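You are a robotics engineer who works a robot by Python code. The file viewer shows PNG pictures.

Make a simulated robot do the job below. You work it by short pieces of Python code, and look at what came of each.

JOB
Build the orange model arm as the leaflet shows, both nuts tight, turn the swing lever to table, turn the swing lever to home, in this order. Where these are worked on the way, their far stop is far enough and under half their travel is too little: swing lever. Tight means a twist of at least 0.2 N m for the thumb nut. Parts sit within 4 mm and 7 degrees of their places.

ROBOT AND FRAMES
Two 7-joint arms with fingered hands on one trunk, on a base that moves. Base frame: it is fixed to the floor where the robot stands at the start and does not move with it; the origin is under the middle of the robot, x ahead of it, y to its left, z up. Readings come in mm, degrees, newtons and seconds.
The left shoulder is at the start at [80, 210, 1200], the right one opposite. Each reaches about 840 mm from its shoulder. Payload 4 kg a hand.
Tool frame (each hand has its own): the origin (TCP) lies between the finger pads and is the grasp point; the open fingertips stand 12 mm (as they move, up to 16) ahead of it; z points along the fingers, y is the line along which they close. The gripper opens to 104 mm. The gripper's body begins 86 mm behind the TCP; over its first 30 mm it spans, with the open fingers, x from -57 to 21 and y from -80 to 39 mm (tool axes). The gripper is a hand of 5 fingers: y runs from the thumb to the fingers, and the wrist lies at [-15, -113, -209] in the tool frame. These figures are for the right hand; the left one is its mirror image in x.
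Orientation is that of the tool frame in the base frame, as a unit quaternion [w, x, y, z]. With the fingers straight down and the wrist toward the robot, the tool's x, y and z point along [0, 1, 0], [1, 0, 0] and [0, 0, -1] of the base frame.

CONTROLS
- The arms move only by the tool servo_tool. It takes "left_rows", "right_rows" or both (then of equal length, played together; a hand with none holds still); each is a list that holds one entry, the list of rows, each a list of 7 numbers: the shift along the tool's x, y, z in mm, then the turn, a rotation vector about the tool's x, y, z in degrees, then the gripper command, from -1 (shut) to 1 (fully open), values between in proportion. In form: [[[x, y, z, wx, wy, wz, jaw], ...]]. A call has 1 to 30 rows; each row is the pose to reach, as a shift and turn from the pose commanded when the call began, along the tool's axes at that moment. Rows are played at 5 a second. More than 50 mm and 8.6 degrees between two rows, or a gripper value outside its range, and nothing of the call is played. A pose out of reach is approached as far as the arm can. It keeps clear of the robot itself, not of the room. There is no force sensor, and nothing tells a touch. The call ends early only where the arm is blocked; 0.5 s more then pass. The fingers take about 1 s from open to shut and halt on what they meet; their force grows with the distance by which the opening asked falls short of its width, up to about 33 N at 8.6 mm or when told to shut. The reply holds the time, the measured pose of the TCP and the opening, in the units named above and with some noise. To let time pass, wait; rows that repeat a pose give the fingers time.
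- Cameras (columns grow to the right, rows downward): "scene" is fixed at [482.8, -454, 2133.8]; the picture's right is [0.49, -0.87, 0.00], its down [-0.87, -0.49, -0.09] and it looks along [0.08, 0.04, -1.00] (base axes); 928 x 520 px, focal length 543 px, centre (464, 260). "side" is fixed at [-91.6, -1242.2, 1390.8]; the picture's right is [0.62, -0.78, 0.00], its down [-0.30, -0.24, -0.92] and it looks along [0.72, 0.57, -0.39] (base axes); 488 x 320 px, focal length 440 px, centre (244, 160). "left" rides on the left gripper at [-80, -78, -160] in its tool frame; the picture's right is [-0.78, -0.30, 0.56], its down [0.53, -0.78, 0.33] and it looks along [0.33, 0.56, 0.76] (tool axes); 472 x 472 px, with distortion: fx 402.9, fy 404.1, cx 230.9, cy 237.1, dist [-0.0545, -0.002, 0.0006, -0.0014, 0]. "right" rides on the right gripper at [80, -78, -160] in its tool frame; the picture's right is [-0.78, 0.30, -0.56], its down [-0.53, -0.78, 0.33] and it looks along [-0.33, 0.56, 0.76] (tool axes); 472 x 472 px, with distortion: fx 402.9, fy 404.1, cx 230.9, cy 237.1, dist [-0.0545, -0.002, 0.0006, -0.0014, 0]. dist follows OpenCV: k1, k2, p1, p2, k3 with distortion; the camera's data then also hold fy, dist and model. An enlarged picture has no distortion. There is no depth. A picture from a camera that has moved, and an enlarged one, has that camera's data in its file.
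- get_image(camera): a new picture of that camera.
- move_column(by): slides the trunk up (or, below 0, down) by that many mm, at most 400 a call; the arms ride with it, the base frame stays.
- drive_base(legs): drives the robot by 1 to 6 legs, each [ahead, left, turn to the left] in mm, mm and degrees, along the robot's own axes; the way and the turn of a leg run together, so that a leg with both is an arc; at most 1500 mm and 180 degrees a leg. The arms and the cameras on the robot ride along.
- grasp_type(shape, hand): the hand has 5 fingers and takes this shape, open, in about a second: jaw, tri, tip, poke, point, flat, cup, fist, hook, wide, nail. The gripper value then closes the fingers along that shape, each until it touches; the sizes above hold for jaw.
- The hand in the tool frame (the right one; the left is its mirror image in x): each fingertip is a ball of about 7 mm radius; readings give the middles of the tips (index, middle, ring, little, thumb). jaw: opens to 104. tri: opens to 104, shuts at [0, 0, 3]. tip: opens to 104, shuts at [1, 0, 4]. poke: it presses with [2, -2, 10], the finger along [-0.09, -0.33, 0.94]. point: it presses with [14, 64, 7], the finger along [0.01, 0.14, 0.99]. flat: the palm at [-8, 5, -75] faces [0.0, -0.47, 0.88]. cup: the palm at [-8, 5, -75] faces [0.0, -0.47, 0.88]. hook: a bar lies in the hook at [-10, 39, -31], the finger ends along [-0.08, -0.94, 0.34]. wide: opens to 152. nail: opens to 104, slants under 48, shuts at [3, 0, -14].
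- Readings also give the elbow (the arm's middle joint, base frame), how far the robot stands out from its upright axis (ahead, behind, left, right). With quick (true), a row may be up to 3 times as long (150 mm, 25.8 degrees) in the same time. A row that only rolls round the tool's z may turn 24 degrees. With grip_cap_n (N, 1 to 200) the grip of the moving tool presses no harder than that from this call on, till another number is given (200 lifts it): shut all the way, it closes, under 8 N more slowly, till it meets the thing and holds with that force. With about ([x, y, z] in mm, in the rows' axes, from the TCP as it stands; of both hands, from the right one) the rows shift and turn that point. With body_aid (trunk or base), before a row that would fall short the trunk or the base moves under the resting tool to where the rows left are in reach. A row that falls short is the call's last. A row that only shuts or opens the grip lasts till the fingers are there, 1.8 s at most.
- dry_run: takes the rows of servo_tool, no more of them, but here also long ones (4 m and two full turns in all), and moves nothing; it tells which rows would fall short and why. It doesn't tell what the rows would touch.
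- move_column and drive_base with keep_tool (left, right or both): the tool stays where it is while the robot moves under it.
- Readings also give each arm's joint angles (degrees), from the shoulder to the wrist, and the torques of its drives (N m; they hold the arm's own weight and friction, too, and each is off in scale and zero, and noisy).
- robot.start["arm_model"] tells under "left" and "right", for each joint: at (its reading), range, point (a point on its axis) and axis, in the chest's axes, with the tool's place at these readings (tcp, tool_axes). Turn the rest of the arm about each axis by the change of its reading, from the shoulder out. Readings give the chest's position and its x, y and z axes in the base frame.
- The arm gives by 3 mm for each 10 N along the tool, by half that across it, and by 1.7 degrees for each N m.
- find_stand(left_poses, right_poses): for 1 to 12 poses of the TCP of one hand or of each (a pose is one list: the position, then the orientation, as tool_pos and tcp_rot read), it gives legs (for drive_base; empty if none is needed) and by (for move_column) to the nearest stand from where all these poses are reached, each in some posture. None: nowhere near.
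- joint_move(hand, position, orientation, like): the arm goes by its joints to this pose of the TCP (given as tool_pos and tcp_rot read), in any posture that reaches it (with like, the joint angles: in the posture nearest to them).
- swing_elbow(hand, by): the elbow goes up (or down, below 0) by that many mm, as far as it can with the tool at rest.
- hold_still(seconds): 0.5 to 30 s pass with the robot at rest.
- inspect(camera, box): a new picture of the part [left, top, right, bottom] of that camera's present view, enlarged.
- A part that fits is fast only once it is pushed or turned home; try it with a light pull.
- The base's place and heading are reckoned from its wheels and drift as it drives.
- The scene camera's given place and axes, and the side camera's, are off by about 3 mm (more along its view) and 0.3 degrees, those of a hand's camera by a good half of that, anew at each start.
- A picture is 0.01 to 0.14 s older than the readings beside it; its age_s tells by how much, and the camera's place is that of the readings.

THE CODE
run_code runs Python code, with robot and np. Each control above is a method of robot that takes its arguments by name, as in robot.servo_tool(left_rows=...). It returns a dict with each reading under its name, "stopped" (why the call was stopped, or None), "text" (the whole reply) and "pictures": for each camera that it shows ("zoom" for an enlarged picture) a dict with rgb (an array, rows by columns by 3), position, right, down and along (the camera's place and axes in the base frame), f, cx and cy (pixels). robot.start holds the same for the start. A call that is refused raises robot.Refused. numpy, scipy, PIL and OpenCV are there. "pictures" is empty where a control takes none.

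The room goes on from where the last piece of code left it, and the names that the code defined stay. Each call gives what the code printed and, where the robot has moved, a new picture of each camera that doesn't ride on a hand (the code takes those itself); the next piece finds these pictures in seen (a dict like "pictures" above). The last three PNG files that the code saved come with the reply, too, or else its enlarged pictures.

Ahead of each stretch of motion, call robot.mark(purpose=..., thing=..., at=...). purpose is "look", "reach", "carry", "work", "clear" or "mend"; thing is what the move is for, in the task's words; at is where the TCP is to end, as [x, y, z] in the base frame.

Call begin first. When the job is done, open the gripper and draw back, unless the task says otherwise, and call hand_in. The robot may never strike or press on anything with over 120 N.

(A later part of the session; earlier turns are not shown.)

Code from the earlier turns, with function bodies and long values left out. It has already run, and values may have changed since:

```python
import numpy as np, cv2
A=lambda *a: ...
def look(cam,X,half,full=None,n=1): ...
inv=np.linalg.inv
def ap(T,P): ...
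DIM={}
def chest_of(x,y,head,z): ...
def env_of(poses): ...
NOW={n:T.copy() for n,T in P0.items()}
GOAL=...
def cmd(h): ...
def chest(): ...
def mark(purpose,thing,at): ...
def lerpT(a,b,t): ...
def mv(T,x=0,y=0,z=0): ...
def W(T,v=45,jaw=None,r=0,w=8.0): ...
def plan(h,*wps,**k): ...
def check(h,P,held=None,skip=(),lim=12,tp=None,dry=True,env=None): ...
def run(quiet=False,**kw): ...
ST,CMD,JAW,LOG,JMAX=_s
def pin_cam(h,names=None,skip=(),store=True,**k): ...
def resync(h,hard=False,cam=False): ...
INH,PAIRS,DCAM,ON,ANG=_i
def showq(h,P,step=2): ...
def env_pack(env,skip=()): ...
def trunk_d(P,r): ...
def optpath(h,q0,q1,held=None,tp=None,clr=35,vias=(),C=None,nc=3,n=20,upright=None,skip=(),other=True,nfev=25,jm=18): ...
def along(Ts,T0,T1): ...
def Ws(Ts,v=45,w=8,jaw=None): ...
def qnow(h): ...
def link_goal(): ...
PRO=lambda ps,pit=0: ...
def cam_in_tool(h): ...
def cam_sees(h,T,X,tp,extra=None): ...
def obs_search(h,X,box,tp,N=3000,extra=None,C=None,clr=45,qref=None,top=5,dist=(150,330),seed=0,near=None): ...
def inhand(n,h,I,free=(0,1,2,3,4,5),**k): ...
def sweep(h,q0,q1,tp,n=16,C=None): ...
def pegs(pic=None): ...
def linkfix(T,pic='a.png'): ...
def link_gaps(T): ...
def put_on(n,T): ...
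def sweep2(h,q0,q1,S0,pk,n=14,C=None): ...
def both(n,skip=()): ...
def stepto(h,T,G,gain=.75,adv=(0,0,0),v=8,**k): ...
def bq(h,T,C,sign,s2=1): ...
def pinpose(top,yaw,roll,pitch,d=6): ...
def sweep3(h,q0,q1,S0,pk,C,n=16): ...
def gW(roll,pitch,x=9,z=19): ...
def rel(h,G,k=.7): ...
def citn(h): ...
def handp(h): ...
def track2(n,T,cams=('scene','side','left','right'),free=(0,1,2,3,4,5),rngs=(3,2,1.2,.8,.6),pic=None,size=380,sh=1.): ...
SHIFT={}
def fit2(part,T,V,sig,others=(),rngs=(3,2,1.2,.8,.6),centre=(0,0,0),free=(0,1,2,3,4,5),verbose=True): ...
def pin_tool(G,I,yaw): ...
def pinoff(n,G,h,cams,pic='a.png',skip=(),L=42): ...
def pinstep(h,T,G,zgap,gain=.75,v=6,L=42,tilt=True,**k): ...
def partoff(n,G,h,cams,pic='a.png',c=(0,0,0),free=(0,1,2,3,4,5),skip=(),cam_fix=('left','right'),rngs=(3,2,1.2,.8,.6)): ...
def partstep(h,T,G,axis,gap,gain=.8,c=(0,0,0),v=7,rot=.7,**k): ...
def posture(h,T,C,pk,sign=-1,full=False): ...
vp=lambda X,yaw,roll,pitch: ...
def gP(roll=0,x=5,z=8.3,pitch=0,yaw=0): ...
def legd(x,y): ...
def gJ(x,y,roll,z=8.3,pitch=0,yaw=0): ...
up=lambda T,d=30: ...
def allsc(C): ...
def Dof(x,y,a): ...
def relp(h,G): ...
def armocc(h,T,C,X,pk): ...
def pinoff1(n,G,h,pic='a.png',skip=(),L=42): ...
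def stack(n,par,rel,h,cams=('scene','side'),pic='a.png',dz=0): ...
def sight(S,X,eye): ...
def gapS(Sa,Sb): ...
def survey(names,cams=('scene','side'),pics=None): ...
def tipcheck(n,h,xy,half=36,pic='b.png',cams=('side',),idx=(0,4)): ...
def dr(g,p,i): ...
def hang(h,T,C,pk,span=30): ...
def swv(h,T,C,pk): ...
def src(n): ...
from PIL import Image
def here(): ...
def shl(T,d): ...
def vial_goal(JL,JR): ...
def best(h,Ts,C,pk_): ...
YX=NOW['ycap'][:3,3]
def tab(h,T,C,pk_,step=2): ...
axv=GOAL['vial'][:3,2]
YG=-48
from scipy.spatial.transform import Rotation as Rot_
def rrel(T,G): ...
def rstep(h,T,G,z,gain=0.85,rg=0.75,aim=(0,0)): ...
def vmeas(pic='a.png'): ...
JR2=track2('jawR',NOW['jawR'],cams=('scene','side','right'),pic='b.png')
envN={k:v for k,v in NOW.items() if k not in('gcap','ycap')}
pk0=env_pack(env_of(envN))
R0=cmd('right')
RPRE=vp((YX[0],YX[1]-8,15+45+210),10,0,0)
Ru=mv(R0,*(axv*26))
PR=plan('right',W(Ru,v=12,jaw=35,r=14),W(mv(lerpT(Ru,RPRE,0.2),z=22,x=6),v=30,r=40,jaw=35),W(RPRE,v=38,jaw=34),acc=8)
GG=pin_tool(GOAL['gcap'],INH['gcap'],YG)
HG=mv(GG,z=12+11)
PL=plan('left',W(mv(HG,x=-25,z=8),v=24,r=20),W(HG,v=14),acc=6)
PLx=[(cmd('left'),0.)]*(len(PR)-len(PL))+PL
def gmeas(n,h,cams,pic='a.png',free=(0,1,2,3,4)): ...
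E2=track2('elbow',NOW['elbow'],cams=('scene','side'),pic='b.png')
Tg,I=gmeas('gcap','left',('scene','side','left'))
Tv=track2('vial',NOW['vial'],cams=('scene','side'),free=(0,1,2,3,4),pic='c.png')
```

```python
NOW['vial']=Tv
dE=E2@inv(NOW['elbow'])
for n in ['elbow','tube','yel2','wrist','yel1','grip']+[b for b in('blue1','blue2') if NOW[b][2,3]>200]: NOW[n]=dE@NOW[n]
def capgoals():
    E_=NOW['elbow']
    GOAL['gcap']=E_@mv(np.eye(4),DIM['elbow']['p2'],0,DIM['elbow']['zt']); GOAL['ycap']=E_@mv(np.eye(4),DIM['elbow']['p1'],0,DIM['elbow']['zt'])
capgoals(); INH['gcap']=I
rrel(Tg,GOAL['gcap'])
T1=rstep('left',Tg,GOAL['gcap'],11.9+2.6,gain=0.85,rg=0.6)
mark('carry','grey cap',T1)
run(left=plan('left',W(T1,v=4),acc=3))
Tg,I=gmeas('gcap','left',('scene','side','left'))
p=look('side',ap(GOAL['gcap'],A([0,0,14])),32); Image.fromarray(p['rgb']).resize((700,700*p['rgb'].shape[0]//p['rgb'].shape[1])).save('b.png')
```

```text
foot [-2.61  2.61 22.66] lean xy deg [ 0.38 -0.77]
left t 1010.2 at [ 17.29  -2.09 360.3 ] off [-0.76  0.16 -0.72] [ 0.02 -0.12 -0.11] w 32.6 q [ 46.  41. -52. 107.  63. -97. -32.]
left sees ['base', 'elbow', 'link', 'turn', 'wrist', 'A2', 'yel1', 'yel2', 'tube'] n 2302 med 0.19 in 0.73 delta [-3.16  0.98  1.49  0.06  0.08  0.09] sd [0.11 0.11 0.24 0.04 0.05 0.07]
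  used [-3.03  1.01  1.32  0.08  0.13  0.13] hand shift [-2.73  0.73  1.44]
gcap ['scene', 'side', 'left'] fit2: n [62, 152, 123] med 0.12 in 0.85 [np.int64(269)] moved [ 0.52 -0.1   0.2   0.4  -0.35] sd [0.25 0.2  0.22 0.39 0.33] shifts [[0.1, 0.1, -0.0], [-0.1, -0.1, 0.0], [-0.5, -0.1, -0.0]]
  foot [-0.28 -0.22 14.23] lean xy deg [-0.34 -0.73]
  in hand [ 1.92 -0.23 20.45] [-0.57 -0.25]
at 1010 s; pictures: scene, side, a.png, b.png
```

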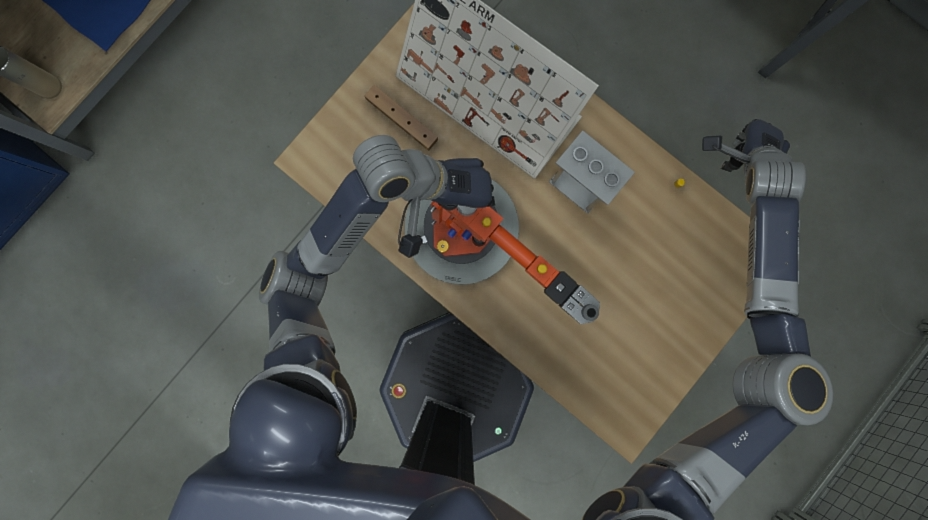

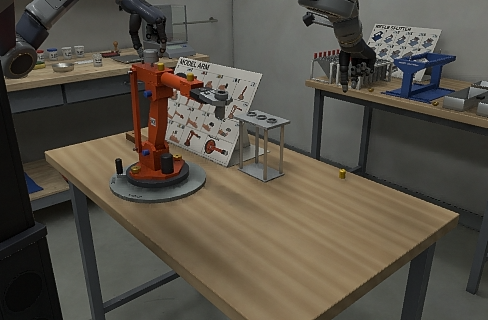

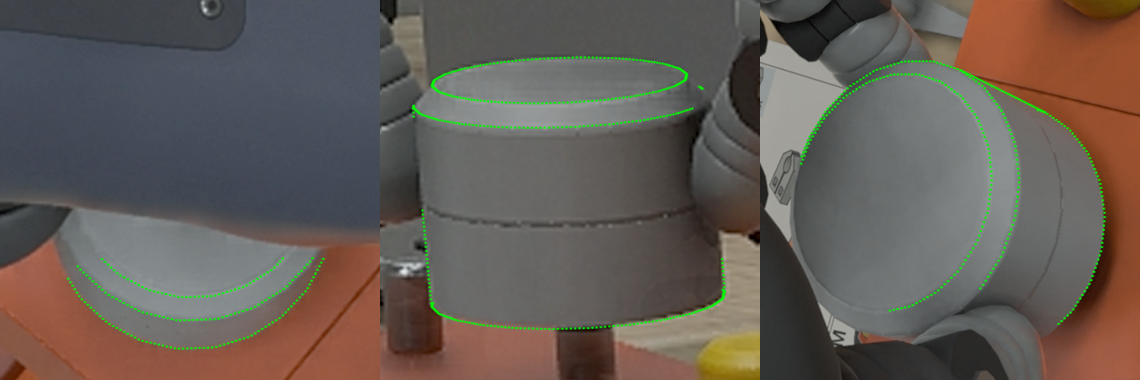

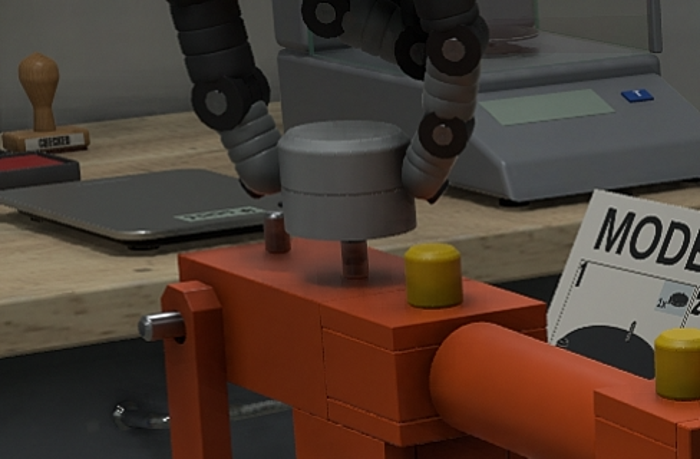

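```python
INH['gcap']=I
T1=rstep('left',Tg,GOAL['gcap'],5.5,gain=0.7,rg=0.5)
mark('carry','grey cap',T1)
run(left=plan('left',W(T1,v=3),acc=2.5))
Tg,I=gmeas('gcap','left',('scene','side','left'))
print(ST['left_joint torques'])
```

```text
left t 1011.5 at [ 18.46  -1.86 352.8 ] off [0.38 0.08 0.51] [-0.18  0.07 -0.22] w 32.9 q [ 46.  40. -53. 107.  62. -97. -32.]
left sees ['base', 'elbow', 'link', 'turn', 'wrist', 'A2', 'yel1', 'yel2', 'tube'] n 2324 med 0.19 in 0.72 delta [-0.74  2.04  1.4   0.16 -0.18  0.13] sd [0.11 0.1  0.21 0.05 0.05 0.07]
  used [-0.63  2.05  1.29  0.17 -0.12  0.14] hand shift [-0.91  1.56  1.2 ]
gcap ['scene', 'side', 'left'] fit2: n [60, 141, 119] med 0.14 in 0.82 [np.int64(256)] moved [ 0.29  0.23 -0.49 -0.37  0.29] sd [0.26 0.21 0.22 0.34 0.36] shifts [[0.1, 0.1, -0.0], [-0.1, -0.1, -0.0], [-0.3, 0.1, 0.2]]
  foot [ 0.33 -0.01  6.3 ] lean xy deg [ 0.3 -0. ]
  in hand [ 2.16 -0.15 20.78] [-0.49  0.21]
[-0.39, 8.41, 3.06, 4.15, 0.59, 0.78, -0.09]
at 1012 s; pictures: scene, side, a.png
```

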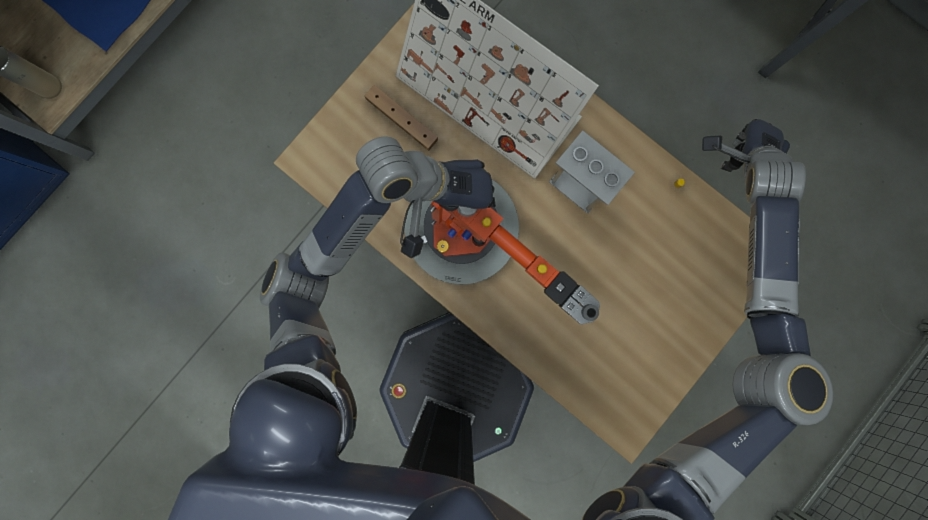

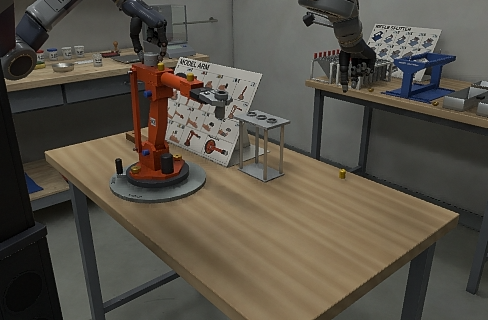

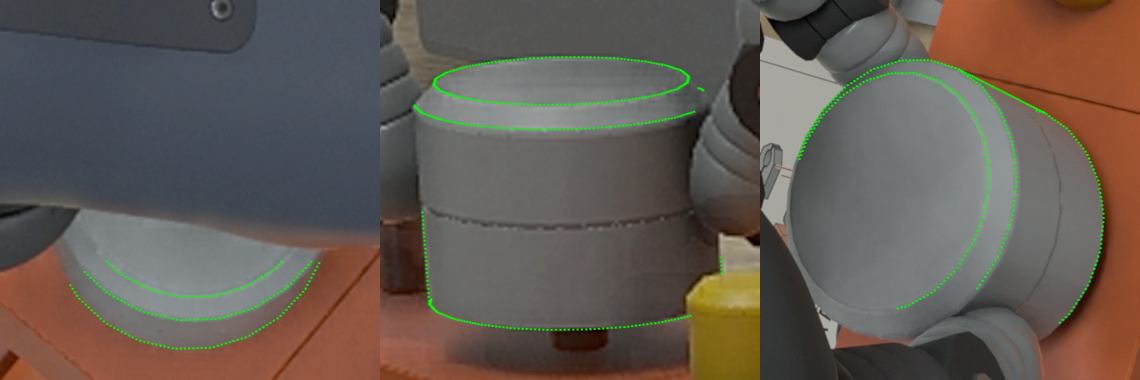

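```python
INH['gcap']=I
axe=GOAL['gcap'][:3,2]
GC0=rstep('left',Tg,GOAL['gcap'],0,gain=0.5,rg=0.3)
T1=mv(GC0,*(-axe*4.0))
mark('work','grey cap',T1)
run(left=plan('left',W(GC0,v=3),W(T1,v=2),acc=2.5))
Tg,I=gmeas('gcap','left',('scene','side','left'))
print(ST['left_joint torques'])
E3=track2('elbow',NOW['elbow'],cams=('scene','side','left'),pic='c.png')
p=look('side',ap(GOAL['gcap'],A([0,0,10])),32); Image.fromarray(p['rgb']).resize((700,700*p['rgb'].shape[0]//p['rgb'].shape[1])).save('b.png')
```

```text
left t 1013.0 at [ 17.14  -2.41 345.  ] off [-0.47 -0.5   3.  ] [ 0.23  0.1  -0.23] w 33.6 q [ 46.  39. -53. 106.  61. -96. -34.]
left sees ['base', 'elbow', 'link', 'turn', 'wrist', 'A2', 'yel2', 'tube', 'yel1'] n 2269 med 0.19 in 0.77 delta [-1.2   2.32  0.76  0.07 -0.17 -0.01] sd [0.11 0.11 0.24 0.05 0.05 0.08]
  used [-1.05  2.27  0.78  0.13 -0.09  0.08] hand shift [-1.24  1.94  0.71]
gcap ['scene', 'side', 'left'] fit2: n [34, 112, 93] med 0.15 in 0.72 [np.int64(167)] moved [ 0.13 -0.07  1.27 -0.26  0.03] sd [0.28 0.24 0.23 0.54 0.39] shifts [[0.1, 0.0, -0.0], [-0.0, -0.0, -0.0], [-0.3, 0.0, 0.0]]
  foot [-0.26  0.14 -0.42] lean xy deg [0.23 0.07]
  in hand [ 2.23 -0.41 19.47] [-0.32  0.41]
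[-0.58, 6.64, 1.14, 2.17, 0.2, -0.08, -0.07]
elbow ['scene', 'side', 'left'] fit2: n [208, 487, 363] med 0.14 in 0.86 [np.int64(871)] moved [ 0.09 -0.18 -0.12  0.22 -0.03  0.06] sd [0.21 0.19 0.22 0.09 0.09 0.08] shifts [[0.1, 0.1, 0.0], [-0.1, -0.1, -0.0], [-0.9, -0.1, 0.6]]
at 1013 s; pictures: scene, side, a.png, c.png, b.png
```

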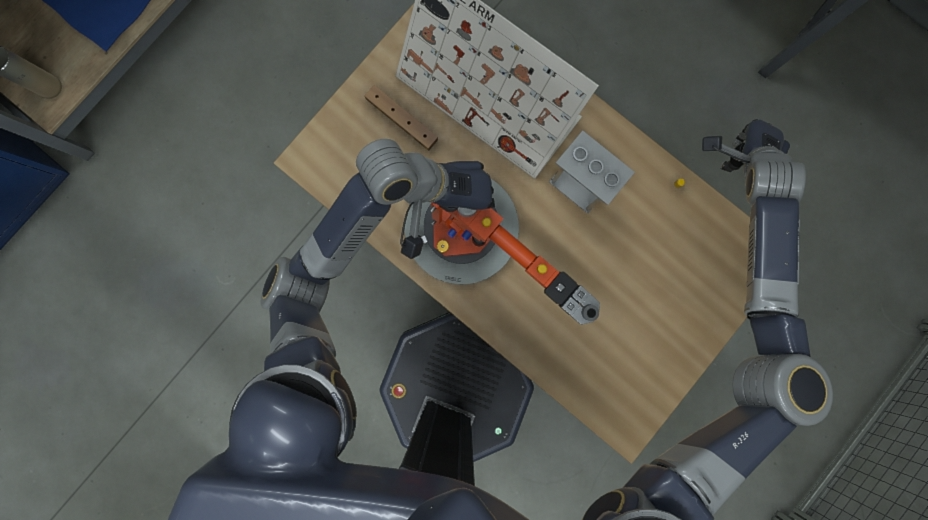

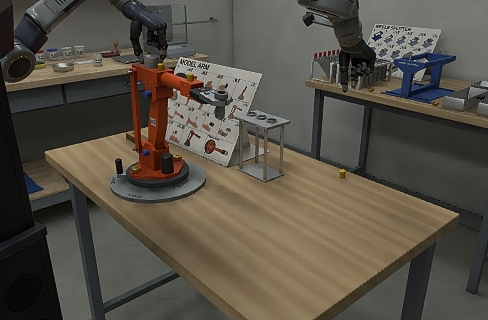

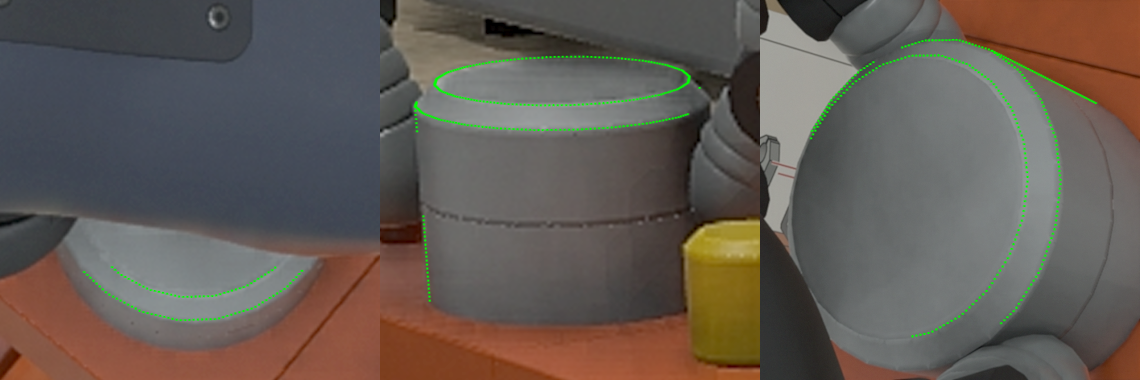

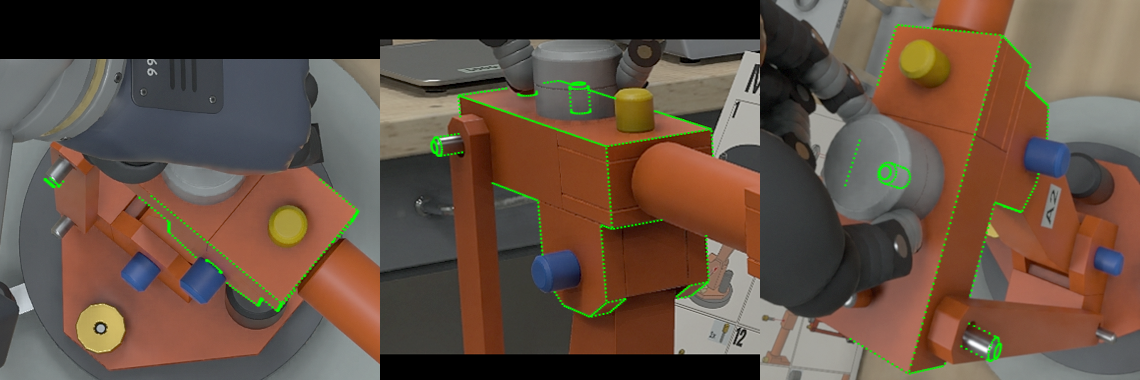

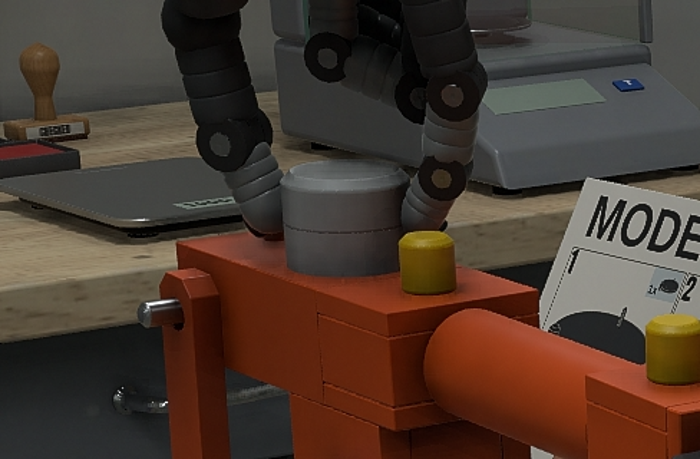

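```python
T2=mv(GC0,*(-axe*7.0))
mark('work','grey cap',T2)
run(left=plan('left',W(T2,v=2),acc=2.5))
tq=ST['left_joint torques']; print(tq)
Tg,I=gmeas('gcap','left',('scene','side','left'))
slip=INH['gcap'][2,3]-I[2,3]; print('slip',slip)
T3=mv(GC0,*(axe*2.5))
run(left=plan('left',W(T3,v=3),acc=2.5))
print(ST['left_joint torques'])
Tg,I=gmeas('gcap','left',('scene','side','left'))
p=look('side',ap(GOAL['gcap'],A([0,0,10])),32); Image.fromarray(p['rgb']).resize((700,700*p['rgb'].shape[0]//p['rgb'].shape[1])).save('b.png')
```

```text
left t 1013.6 at [ 17.31  -2.27 343.6 ] off [-0.21 -0.38  4.6 ] [ 0.23  0.1  -0.23] w 33.8 q [ 46.  39. -53. 106.  61. -96. -34.]
[-0.32, 5.59, 0.47, 1.26, -0.18, -0.19, -0.22]
left sees ['base', 'elbow', 'link', 'turn', 'wrist', 'A2', 'yel2', 'tube', 'yel1'] n 2233 med 0.18 in 0.82 delta [-0.59  1.61  1.08 -0.04 -0.11 -0.14] sd [0.1  0.11 0.23 0.05 0.05 0.09]
  used [-0.51  1.59  1.01  0.04 -0.04 -0.  ] hand shift [-0.6   1.51  0.98]
gcap ['scene', 'side', 'left'] fit2: n [32, 112, 93] med 0.16 in 0.74 [np.int64(158)] moved [-0.09 -0.47  2.09 -0.65 -0.67] sd [0.27 0.23 0.23 0.47 0.37] shifts [[0.0, 0.0, -0.0], [-0.0, -0.0, 0.0], [-0.2, -0.0, -0.0]]
  foot [-0.57  0.1  -0.83] lean xy deg [-0.44  0.37]
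  in hand [ 1.8  -0.75 18.74] [0.44 0.14]
slip 2.0471214505742523
left t 1015.5 at [ 17.05  -1.92 349.6 ] off [-0.73  0.    1.1 ] [-0.18  0.15 -0.22] w 32.8 q [ 46.  40. -53. 106.  62. -96. -33.]
[-0.22, 8.7, 3.09, 4.05, 0.41, 0.66, -0.05]
left sees ['base', 'elbow', 'link', 'turn', 'wrist', 'A2', 'yel2', 'tube', 'yel1'] n 2299 med 0.18 in 0.73 delta [-1.34  1.29  0.8   0.09 -0.09  0.11] sd [0.1  0.1  0.2  0.04 0.05 0.07]
  used [-1.25  1.3   0.74  0.09 -0.04  0.13] hand shift [-1.33  0.99  0.71]
gcap ['scene', 'side', 'left'] fit2: n [63, 135, 114] med 0.13 in 0.83 [np.int64(243)] moved [ 0.51 -0.53 -0.   -0.72 -1.1 ] sd [0.24 0.21 0.22 0.36 0.32] shifts [[0.1, 0.1, -0.0], [-0.0, -0.1, -0.0], [-0.4, 0.2, 0.2]]
  foot [-0.29  0.    3.37] lean xy deg [-0.83  0.73]
  in hand [ 1.51 -0.21 20.61] [ 0.78 -0.13]
at 1016 s; pictures: scene, side, a.png, b.png
```

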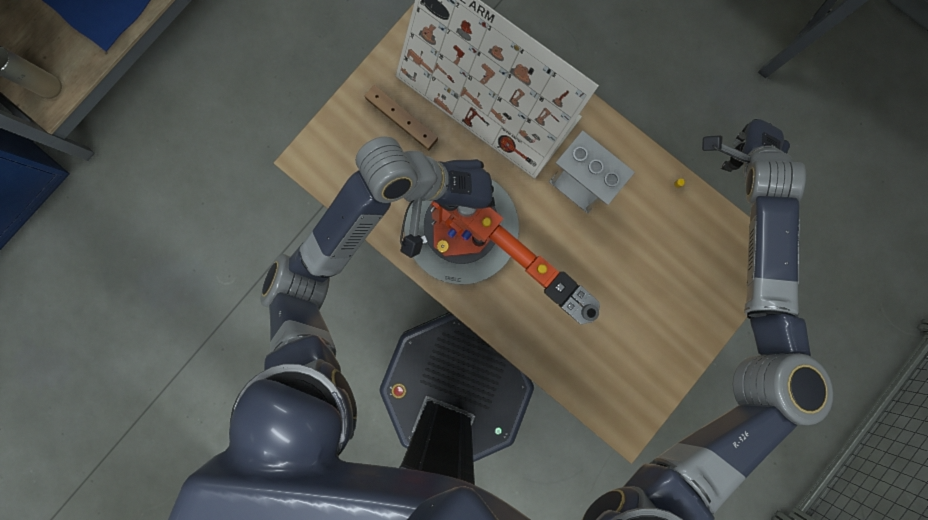

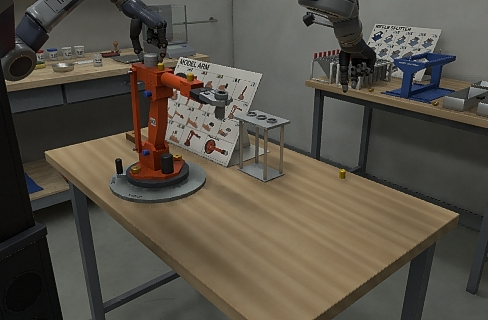

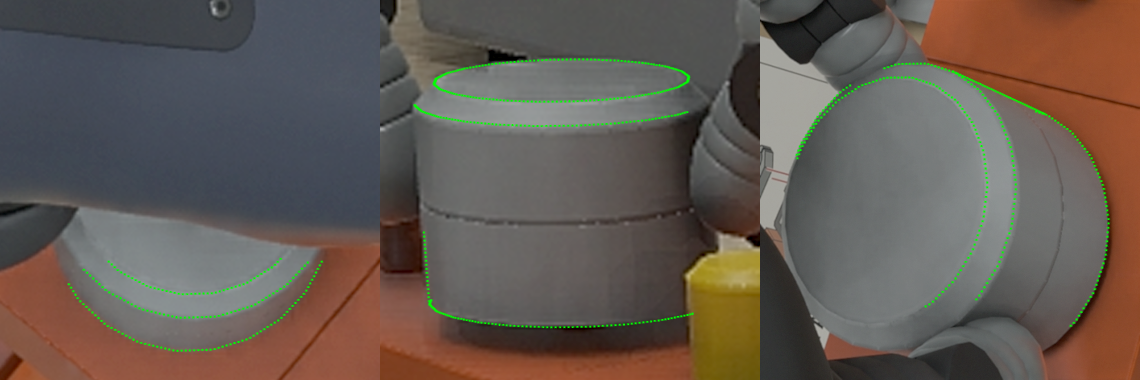

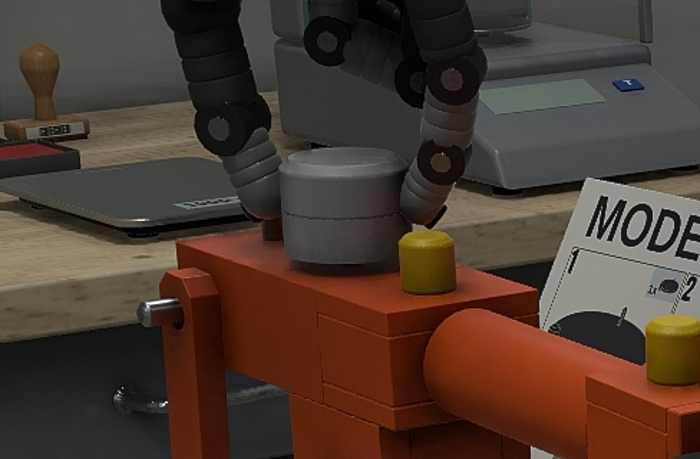

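```python
print(len(LOG),type(LOG[0]))
e=LOG[-1]
print(e if not isinstance(e,dict) else {k:(type(v),str(v)[:200]) for k,v in e.items()})
print(NOW['motor'][:3,3],DIM['motor'])
```

```text
276 <class 'str'>
t: 1015.5
left_tool_pos: [637.3, -366.6, 1198.9]
left_tcp_rot: [-0.012, 0.963, 0.269, 0.004]
left_gripper_width: 32.8
left_shape: tip
left_fingertips: [[0.6, 22.6, 3.7], [8.3, -1.6, -58.8], [26.3, -5.8, -66.2], [37.3, -4.8, -70.8], [-0.1, -24.0, 3.8]]
left_joint angles: [45.9, 40.0, -52.8, 106.5, 61.6, -96.5, -33.1]
left_joint torques: [-0.22, 8.7, 3.09, 4.05, 0.41, 0.66, -0.05]
left_elbow: [367.1, -185.1, 1222.1]
right_tool_pos: [982.5, -750.2, 1117.3]
right_tcp_rot: [-0.001, 0.709, 0.705, -0.001]
right_gripper_width: 33.8
right_shape: tip
right_fingertips: [[-0.6, 23.8, 3.7], [-8.8, -4.5, -47.0], [-23.8, -6.9, -55.2], [-35.4, -8.0, -61.6], [-1.0, -25.2, 2.8]]
right_joint angles: [28.4, 74.3, -86.3, 39.2, 61.2, -45.9, 26.8]
right_joint torques: [-0.76, 17.85, 4.36, 1.82, -0.41, 0.67, 0.14]
right_elbow: [590.7, -877.7, 1379.1]
left joints allow a turn about the tool's z of: [160.0, -90.0]
trunk travel left (down, up): [-834.0, 6.0]
robot x, y, heading: [221.7, -563.8, 7.8]
stands out: [778.0, 270.0, 422.0, 431.0]
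chest position: [224.4, -560.7, 1459.7]
chest axes: [[0.9911, 0.1332, -0.0032], [-0.1332, 0.9911, 0.0003], [0.0032, 0.0001, 1.0]]
[51.9   0.55 46.1 ] {'r': np.float64(16.86332741407091), 'h': np.float64(50.745606287630736), 'c': np.float64(3.161620670086967)}
at 1016 s; pictures: none, as the robot has not moved
```

```python
import re,json
def pl(s):
    d={}
    for l in s.split('\n'):
        if ': ' in l:
            k,v=l.split(': ',1)
            try: d[k]=json.loads(v)
            except: d[k]=v
    return d
LG=[pl(s) for s in LOG]
for i,d in enumerate(LG):
    for h in ('left','right'):
        w=d.get(h+'_gripper_width',0); p=d.get(h+'_tool_pos',[0,0,0])
        if 28<w<35 and 915<p[2]<960 and d['t']<700 and 560<p[0]<700:
            print(i,d['t'],h,p,w,d[h+'_shape'],d[h+'_joint torques'])
```

```text
116 616.3 right [631.0, -398.1, 933.7] 29.0 tri [-0.94, 3.06, 0.86, 1.1, 0.14, -0.43, -0.02]
at 1016 s; pictures: none, as the robot has not moved
```

```python
for i in range(108,123):
    d=LG[i]; h='right'; print(i,d['t'],d[h+'_tool_pos'],d[h+'_gripper_width'],d[h+'_shape'],d[h+'_joint torques'],d.get('stopped'))
```

```text
108 599.4 [574.2, -336.7, 909.1] 14.8 tri [-1.5, 5.98, 5.16, 6.24, 0.25, 1.37, 0.47] None
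109 602.1 [561.1, -373.1, 989.7] 33.7 tri [-0.95, 6.97, 4.54, 4.13, -0.2, 0.75, 0.15] None
110 606.4 [764.9, -585.6, 923.3] 50.6 tri [-0.69, 9.96, 3.13, 5.36, -1.09, 0.31, 0.06] None
111 607.5 [765.6, -583.2, 888.5] 46.0 tri [-0.61, 9.94, 3.05, 5.43, -1.03, 0.21, 0.08] None
112 609.2 [765.5, -583.2, 888.9] 27.6 tri [-1.09, 10.6, 3.36, 5.14, -0.87, 0.21, 0.12] None
113 612.4 [631.2, -398.2, 953.7] 26.5 tri [-1.32, 2.5, 2.74, 5.88, -0.75, 0.59, 0.14] None
114 613.3 [630.6, -399.7, 949.1] 26.5 tri [-0.75, 2.95, 2.37, 5.75, -0.78, 0.65, 0.15] None
115 615.2 [631.6, -398.8, 935.1] 27.1 tri [-0.61, 3.07, 1.8, 3.93, -0.48, 0.16, 0.1] None
116 616.3 [631.0, -398.1, 933.7] 29.0 tri [-0.94, 3.06, 0.86, 1.1, 0.14, -0.43, -0.02] None
117 617.5 [631.1, -399.5, 935.7] 27.3 tri [-0.79, 2.61, 3.18, 7.69, -1.5, 1.32, 0.26] None
118 620.5 [636.1, -476.4, 1000.3] 48.3 tri [-0.62, 4.72, 2.7, 4.83, -0.6, 0.67, 0.09] None
119 623.2 [810.8, -759.2, 910.9] 70.0 tri [-0.59, 14.68, 4.21, 4.34, -0.69, 0.57, 0.17] None
120 624.7 [810.1, -761.6, 868.0] 64.0 tri [-0.91, 15.24, 3.89, 4.28, -0.51, 0.53, 0.13] None
121 626.9 [810.0, -761.2, 868.1] 38.1 tri [-1.22, 15.94, 3.86, 4.11, -0.57, 0.66, 0.11] None
122 628.5 [798.0, -760.3, 923.2] 38.0 tri [-0.85, 15.36, 5.18, 4.67, -0.64, 0.66, 0.07] None
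at 1016 s; pictures: none, as the robot has not moved
```

```python
T2=mv(GC0,*(-axe*11.5))
mark('work','grey cap',T2)
run(left=plan('left',W(T2,v=3),acc=2.5),grip_cap_n=24)
print(ST['left_joint torques'])
Tg,I=gmeas('gcap','left',('scene','side','left'))
E3=track2('elbow',NOW['elbow'],cams=('scene','side'),pic='c.png')
```

```text
left t 1017.3 at [ 15.96  -0.49 343.71] off [-1.44  1.39  9.2 ] [ 0.59  0.15 -0.01] w 31.4 q [ 46.  39. -53. 106.  61. -96. -35.]
[-1.28, 2.71, -2.65, -0.21, -0.42, -1.51, -0.23]
left sees ['base', 'elbow', 'link', 'turn', 'wrist', 'A2', 'yel2', 'tube', 'yel1'] n 2162 med 0.22 in 0.74 delta [-1.73  2.27 -0.76 -0.31  0.01 -0.72] sd [0.12 0.11 0.23 0.06 0.05 0.08]
  used [-1.59  2.12 -0.5  -0.04  0.1  -0.29] hand shift [-1.36  2.45 -0.41]
gcap ['scene', 'side', 'left'] fit2: n [39, 114, 107] med 0.15 in 0.76 [np.int64(184)] moved [ 0.73 -3.16  2.8  -0.36 -0.51] sd [0.29 0.22 0.23 0.53 0.38] shifts [[0.1, 0.0, -0.0], [-0.0, -0.1, -0.0], [-0.2, 0.3, 0.3]]
  foot [-0.27 -1.07 -0.86] lean xy deg [-0.2  -0.11]
  in hand [-0.42 -1.62 17.68] [0.12 0.06]
elbow ['scene', 'side'] fit2: n [209, 490] med 0.13 in 0.86 [np.int64(568)] moved [ 0.35 -1.11 -0.84  0.22 -0.85  0.51] sd [0.22 0.19 0.23 0.13 0.1  0.09] shifts [[0.1, 0.1, 0.0], [-0.1, -0.1, -0.0]]
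at 1017 s; pictures: scene, side, a.png, c.png
```

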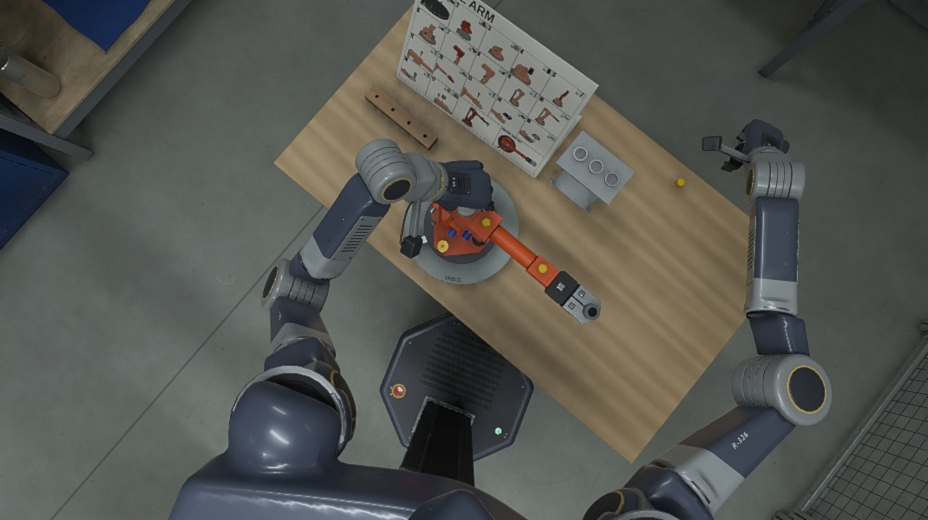

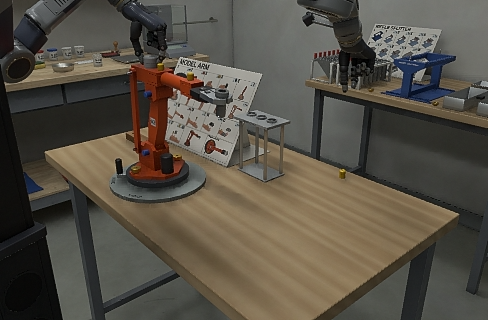

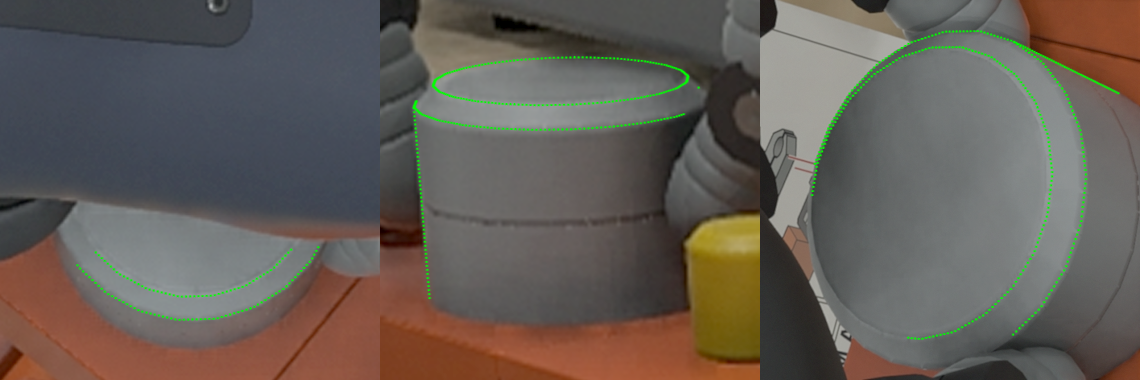

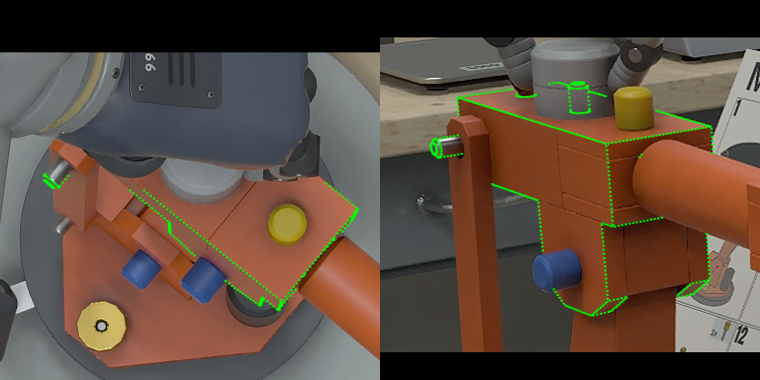

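```python
GC1=mv(GC0,-0.5,2.0,0)
T3=mv(GC1,*(axe*2.0))
mark('work','grey cap',T3)
run(left=plan('left',W(T3,v=3),acc=2.5))
print(ST['left_joint torques'])
Tg,I=gmeas('gcap','left',('scene','side','left'))
E3=track2('elbow',NOW['elbow'],cams=('scene','side'),pic='c.png')
rrel(Tg,E3@inv(NOW['elbow'])@GOAL['gcap'])
p=look('side',ap(GOAL['gcap'],A([0,0,10])),32); Image.fromarray(p['rgb']).resize((700,700*p['rgb'].shape[0]//p['rgb'].shape[1])).save('b.png')
```

```text
left t 1019.1 at [ 17.06  -0.9  347.  ] off [-0.21 -0.98 -1.  ] [-0.07  0.2  -0.11] w 31.4 q [ 46.  40. -53. 106.  61. -96. -33.]
[-0.86, 9.2, 4.11, 5.86, 0.99, 1.38, 0.0]
left sees ['base', 'link', 'elbow', 'turn', 'wrist', 'A2', 'yel2', 'tube', 'yel1'] n 2328 med 0.19 in 0.76 delta [-2.38  1.57  0.43  0.   -0.    0.15] sd [0.09 0.1  0.19 0.04 0.05 0.07]
  used [-2.3   1.54  0.42  0.03  0.05  0.18] hand shift [-2.21  1.32  0.46]
gcap ['scene', 'side', 'left'] fit2: n [62, 133, 132] med 0.11 in 0.80 [np.int64(250)] moved [ 0.81 -1.95  0.22  0.29 -0.34] sd [0.23 0.19 0.23 0.36 0.38] shifts [[0.1, 0.1, -0.0], [-0.0, -0.1, -0.0], [-0.5, 0.1, 0.2]]
  foot [ 0.16 -0.07  0.17] lean xy deg [-0.06 -0.18]
  in hand [ 0.56 -1.02 20.39] [-0.48 -0.24]
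elbow ['scene', 'side'] fit2: n [210, 485] med 0.14 in 0.85 [np.int64(560)] moved [-0.04 -0.34  0.03  0.07  0.11 -0.  ] sd [0.21 0.18 0.22 0.12 0.08 0.09] shifts [[0.1, 0.1, 0.0], [-0.1, -0.1, -0.0]]
  foot [0.15 0.31 0.13] lean xy deg [-0.17 -0.11]
at 1019 s; pictures: scene, side, a.png, c.png, b.png
```

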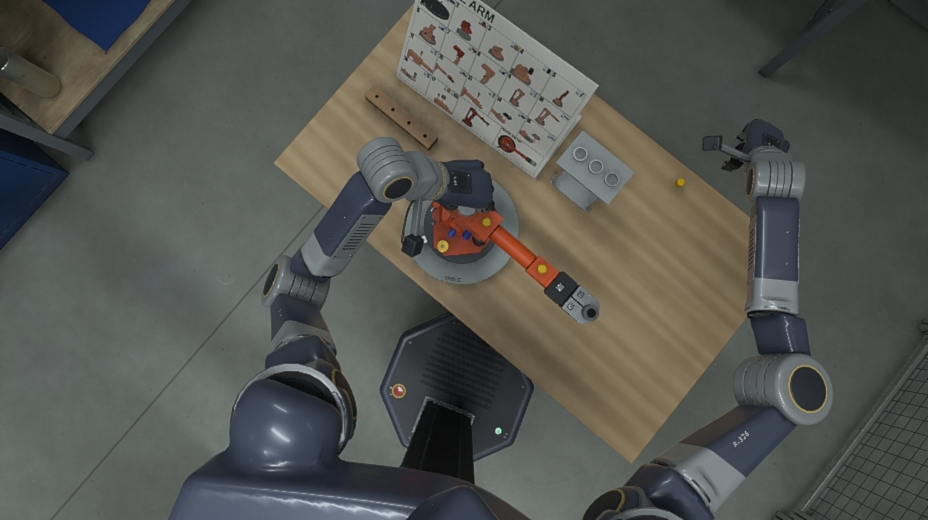

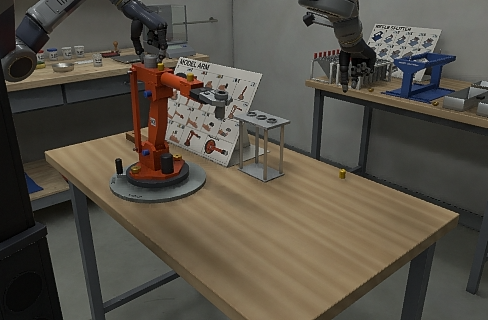

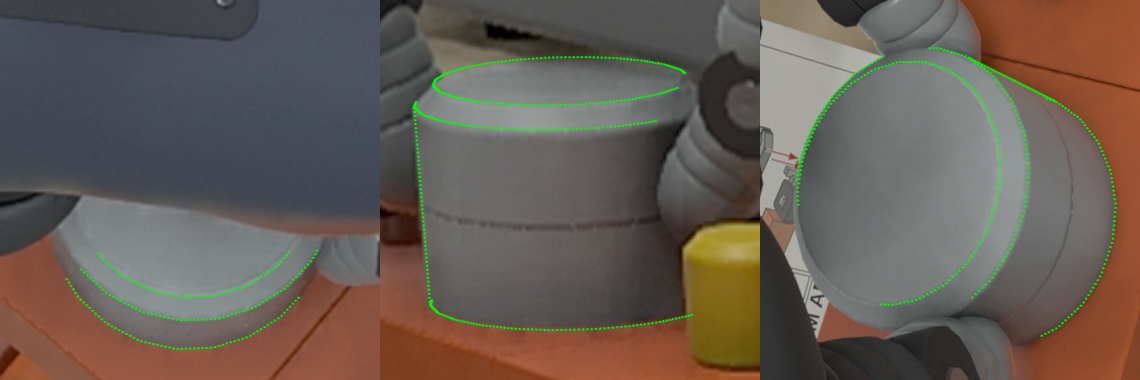

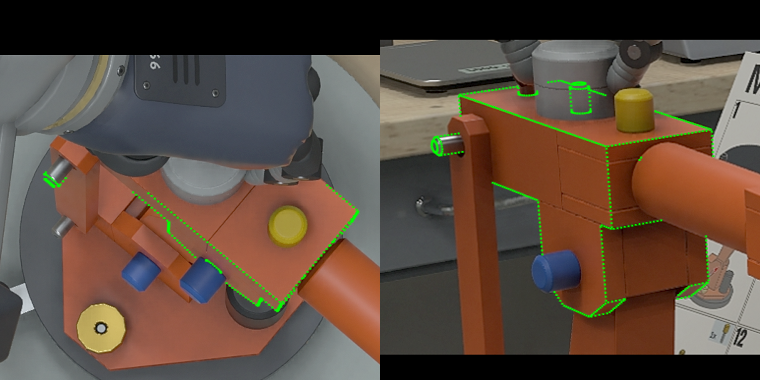

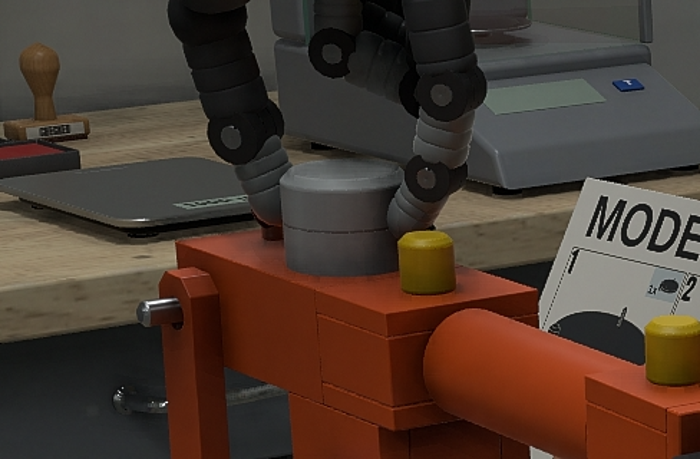

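```python
LG=[pl(s) for s in LOG]
prev=None
for i,d in enumerate(LG):
    if 870<d['t']<980:
        for h in ('left','right'):
            if prev is None or d[h+'_tool_pos']!=prev[h+'_tool_pos'] and np.linalg.norm(A(d[h+'_joint angles'])-A(prev[h+'_joint angles']))>0.25 or abs(d[h+'_gripper_width']-prev[h+'_gripper_width'])>0.5:
                print(i,d['t'],h[0],np.round(d[h+'_tool_pos']).astype(int),d[h+'_gripper_width'],d[h+'_shape'],np.round(d[h+'_joint torques'][1:6],1))
    prev=d
```

```text
218 870.6 r [ 597 -582 1164] 27.3 tri [ 5.5  0.9  5.  -0.9  0.7]
219 871.5 r [ 598 -580 1162] 27.1 tri [ 5.6  0.9  5.  -0.8  0.7]
220 872.7 r [ 601 -565 1161] 27.1 tri [ 6.   0.9  5.  -0.8  0.6]
221 874.7 r [ 604 -540 1163] 27.1 tri [ 7.5  0.8  4.2 -0.2  1.1]
222 876.3 r [ 612 -553 1210] 53.1 tri [ 6.9  1.1  4.4 -0.8  0.7]
223 879.4 l [ 624 -363 1247] 31.1 tip [10.2  3.4  3.4  0.6  0.7]
223 879.4 r [ 872 -790 1153] 66.6 tri [15.8  1.5  5.7  0.7  0.3]
224 883.3 l [ 791 -124 1161] 31.1 tip [13.9  3.8  5.4  0.2  1. ]
224 883.3 r [ 958 -616 1134] 65.8 tri [16.1  1.5  5.8  0.7  0.3]
225 888.6 l [ 796 -119  897] 31.1 tip [13.5  4.   5.2  0.5  0.9]
225 888.6 r [ 961 -612  862] 65.9 tri [14.   1.2  4.9  0.4  0.1]
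226 890.3 l [ 797 -121  897] 12.1 tip [13.5  3.6  5.4  0.4  0.9]
227 891.6 r [ 962 -611  862] 46.4 tri [13.1  1.   4.4  0.   0. ]
228 900.9 l [ 605 -538 1226] 11.3 tip [13.4  4.8  4.1  0.6  0.8]
228 900.9 r [ 713 -754 1078] 45.0 tri [16.3  1.5  6.   0.8  0.2]
229 901.8 l [ 603 -534 1214] 11.3 tip [13.6  4.7  4.1  0.5  0.8]
230 902.4 l [ 603 -536 1212] 11.3 tip [14.2  4.4  3.9  0.5  0.9]
231 903.9 l [ 605 -534 1200] 11.3 tip [13.1  4.4  4.4  0.4  0.8]
232 905.5 l [ 605 -535 1184] 10.9 tip [13.   3.6  3.1  0.2  0.4]
233 906.7 l [ 604 -534 1211] 30.3 tip [13.5  4.5  3.5  0.6  0.9]
234 910.4 l [ 422 -406 1224] 31.4 tip [8.2 3.6 2.9 0.7 0.7]
234 910.4 r [ 595 -591 1191] 44.3 tri [11.   1.3  5.  -0.3  0.8]
235 911.5 r [ 595 -585 1178] 44.3 tri [10.9  1.   5.  -0.4  0.8]
236 913.0 r [ 594 -585 1165] 44.3 tri [10.5  1.2  5.4 -0.4  0.8]
237 914.8 l [ 421 -408 1222] 31.4 tip [9.1 3.6 2.7 0.7 0.6]
237 914.8 r [ 596 -587 1151] 44.5 tri [ 8.7  1.   3.6 -0.1  0.4]
238 916.3 r [ 595 -587 1160] 44.4 tri [11.4  1.5  5.1 -0.3  0.8]
239 917.6 l [ 421 -408 1222] 31.4 tip [9.1 3.9 2.3 0.8 0.6]
239 917.6 r [ 596 -587 1150] 44.4 tri [ 6.2  0.1  2.5  0.3 -0. ]
240 919.2 l [ 422 -408 1222] 31.4 tip [8.4 3.8 2.6 0.8 0.6]
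240 919.2 r [ 594 -586 1160] 44.4 tri [11.4  1.1  5.5 -0.3  0.7]
241 919.9 r [ 595 -586 1156] 44.4 tri [10.4  1.1  5.2 -0.4  0.8]
242 924.6 r [ 655 -891 1054] 64.4 tri [12.5  0.8  6.2  0.3  0.6]
243 930.0 l [ 474 -715  882] 37.3 tip [10.6  2.9  5.7  0.9  0.3]
243 930.0 r [ 656 -893  968] 64.4 tri [12.7  0.9  6.   0.4  0.6]
244 931.1 l [ 479 -715  862] 36.7 tip [10.7  2.9  5.8  0.8  0.2]
245 932.3 l [ 477 -717  861] 26.3 tip [10.6  2.5  3.9  0.4  0.4]
246 933.9 l [ 447 -712  918] 21.6 tip [9.3 3.9 5.5 1.  0.5]
247 939.0 l [ 601 -639 1190] 21.4 tip [17.2  2.8  4.3 -0.9  0.2]
247 939.0 r [ 656 -893  968] 64.4 tri [12.7  1.   6.   0.4  0.6]
248 940.0 l [ 599 -636 1178] 22.2 tip [16.   2.2  4.4 -1.   0.2]
249 941.2 l [ 600 -637 1170] 21.9 tip [16.3  2.5  4.2 -0.9  0.4]
250 942.7 l [ 599 -637 1158] 22.0 tip [15.5  1.9  4.4 -0.8  0.2]
251 946.4 l [ 473 -514 1157] 32.6 tip [ 9.1  1.9  3.4 -0.   0.8]
252 951.3 l [ 537  -94 1054] 32.6 tip [12.1  1.2  5.8  0.8  0.6]
252 951.3 r [ 731 -759  994] 31.1 tip [15.4  1.1  6.1  0.4  0.6]
253 956.5 l [713 -80 974] 32.6 tip [12.1  1.1  5.8  0.8  0.7]
253 956.5 r [ 911 -748  863] 25.8 tip [13.   1.3  4.9  0.1  0.5]
254 957.8 r [ 912 -749  861] 15.1 tip [12.7  0.8  4.7  0.2  0.2]
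255 966.6 r [ 566 -651 1189] 10.3 tip [ 9.6  1.3  4.5 -0.1  0.8]
256 967.8 r [ 562 -646 1176] 10.3 tip [ 7.9  0.9  5.4 -0.1  0.9]
257 969.2 r [ 562 -645 1167] 10.3 tip [ 7.7  1.   5.7 -0.1  1. ]
258 970.8 r [ 566 -645 1156] 10.3 tip [7.3 0.9 5.5 0.  0.9]
259 973.6 r [ 570 -674 1213] 28.6 tip [8.6 1.3 4.6 0.1 0.9]
260 976.1 r [ 750 -636 1093] 43.8 tip [16.7  1.7  6.3  0.3  0.6]
at 1019 s; pictures: none, as the robot has not moved
```

```python
AM=robot.start['arm_model']
print(type(AM['left']), AM['left'].keys() if isinstance(AM['left'],dict) else len(AM['left']))
print(str(AM['left'])[:900])
```

```text
<class 'dict'> dict_keys(['at', 'range', 'point', 'axis', 'slides', 'tcp', 'tool_axes'])
{'at': [-28.66, 83.88, -0.68, 62.7, -17.58, -112.18, 17.21], 'range': [[-107.0, 107.0], [-66.0, 124.0], [-147.0, 147.0], [2.0, 147.0], [-164.0, 164.0], [-115.0, 115.0], [-172.0, 172.0]], 'point': [[77.0, 212.3, 69.9], [77.1, 212.2, -0.1], [155.7, 169.2, -9.4], [337.2, 70.2, -51.1], [368.2, 52.0, 40.2], [465.4, -3.4, 210.8], [507.7, -3.6, 155.0]], 'axis': [[-0.0024, 0.0018, 1.0], [-0.4797, -0.8775, 0.0004], [-0.8727, 0.4771, 0.1037], [-0.4807, -0.8768, -0.0114], [-0.4762, 0.2719, -0.8362], [-0.2358, -0.9556, -0.1765], [-0.6046, 0.0021, 0.7965]], 'slides': [False, False, False, False, False, False, False], 'tcp': [579.6, -19.0, 2.0], 'tool_axes': [[0.0001, 1.0, -0.0025], [1.0, -0.0001, 0.0035], [0.0035, -0.0025, -1.0]]}
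at 1019 s; pictures: none, as the robot has not moved
```

```python
def jac(h,q):
    m=AM[h]; P=A(m['point'],float); Ax=A(m['axis'],float); t=A(m['tcp'],float).copy(); P=P.copy(); Ax=Ax.copy()
    for i in range(7):
        R=Rot_.from_rotvec(Ax[i]*np.radians(q[i]-m['at'][i])).as_matrix()
        P[i+1:]=(P[i+1:]-P[i])@R.T+P[i]; Ax[i+1:]=Ax[i+1:]@R.T; t=R@(t-P[i])+P[i]
    return np.array([np.cross(Ax[i],t-P[i]) for i in range(7)])/1000
def force(h,d1,d0):
    J=jac(h,d1[h+'_joint angles']); dt=A(d1[h+'_joint torques'])-A(d0[h+'_joint torques'])
    w=A([1,1,1,1.5,3,3,3.]); F=np.linalg.lstsq(J*w[:,None],dt*w,rcond=None)[0]
    fz=(J[:,2]*w)@(dt*w)/((J[:,2]*w)@(J[:,2]*w))
    return np.round(F,1),round(float(fz),1)
n=len(LG)
for lab,h,i,j in [('motor','right',115,114),('motor','right',116,114),('motor pull','right',117,114),('plate1','right',237,236),('plate2','right',239,236),('plate pull','right',240,236),('yel1','left',232,231),('jawL','left',250,249),('jawR','right',258,257)]+[('gcap','left',k,n-6) for k in range(n-5,n)]:
    print(lab,i,LG[i]['t'],force(h,LG[i],LG[j]))
```

```text
Traceback (most recent call last):
  File "code390", line 14, in <module>
    print(lab,i,LG[i]['t'],force(h,LG[i],LG[j]))
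                           ~~~~~^^^^^^^^^^^^^^^
  File "code390", line 8, in force
    J=jac(h,d1[h+'_joint angles']); dt=A(d1[h+'_joint torques'])-A(d0[h+'_joint torques'])
  File "code390", line 2, in jac
    m=AM[h]; P=A(m['point'],float); Ax=A(m['axis'],float); t=A(m['tcp'],float).copy(); P=P.copy(); Ax=Ax.copy()
               ~^^^^^^^^^^^^^^^^^^
ValueError: setting an array element with a sequence. The requested array has an inhomogeneous shape after 1 dimensions. The detected shape was (2,) + inhomogeneous part.
at 1019 s; pictures: none, as the robot has not moved
```

```python
def jac(h,q):
    m=AM[h]; P=np.array(m['point'],float); Ax=np.array(m['axis'],float); t=np.array(m['tcp'],float)
    for i in range(7):
        R=Rot_.from_rotvec(Ax[i]*np.radians(q[i]-m['at'][i])).as_matrix()
        P[i+1:]=(P[i+1:]-P[i])@R.T+P[i]; Ax[i+1:]=Ax[i+1:]@R.T; t=R@(t-P[i])+P[i]
    return np.array([np.cross(Ax[i],t-P[i]) for i in range(7)])/1000
n=len(LG)
for lab,h,i,j in [('motor','right',115,114),('motor','right',116,114),('motor pull','right',117,114),('plate1','right',237,236),('plate2','right',239,236),('plate pull','right',240,236),('yel1','left',232,231),('jawL','left',250,249),('jawR','right',258,257)]+[('gcap','left',k,n-6) for k in range(n-5,n)]:
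    print(lab,i,LG[i]['t'],force(h,LG[i],LG[j]))
```

```text
motor 115 615.2 (array([ 0. , -0.2, -4.7]), -4.8)
motor 116 616.3 (array([  0.2,   0.4, -12.5]), -12.2)
motor pull 117 617.5 (array([1.6, 0.5, 5.1]), 6.1)
plate1 237 914.8 (array([ 0.9,  0.8, -4.9]), -4.2)
plate2 239 917.6 (array([-0.1,  2.4, -8.6]), -8.2)
plate pull 240 919.2 (array([-0.4,  0.1,  0.9]), 0.7)
yel1 232 905.5 (array([ 0. ,  1.9, -2.1]), -3.2)
jawL 250 942.7 (array([-0.6,  0.6, -0.5]), -0.9)
jawR 258 970.8 (array([-0.2,  0.3, -0.5]), -0.6)
gcap 273 1013.0 (array([-0.6, -0.5, -9.2]), -9.0)
gcap 274 1013.6 (array([  0.5,  -0.8, -13.6]), -12.8)
gcap 275 1015.5 (array([-0. ,  0.9, -0.1]), -0.7)
gcap 276 1017.3 (array([ -2.2,  -2.3, -24.1]), -23.4)
gcap 277 1019.1 (array([-0.1, -0.7,  6.2]), 6.7)
at 1019 s; pictures: none, as the robot has not moved
```

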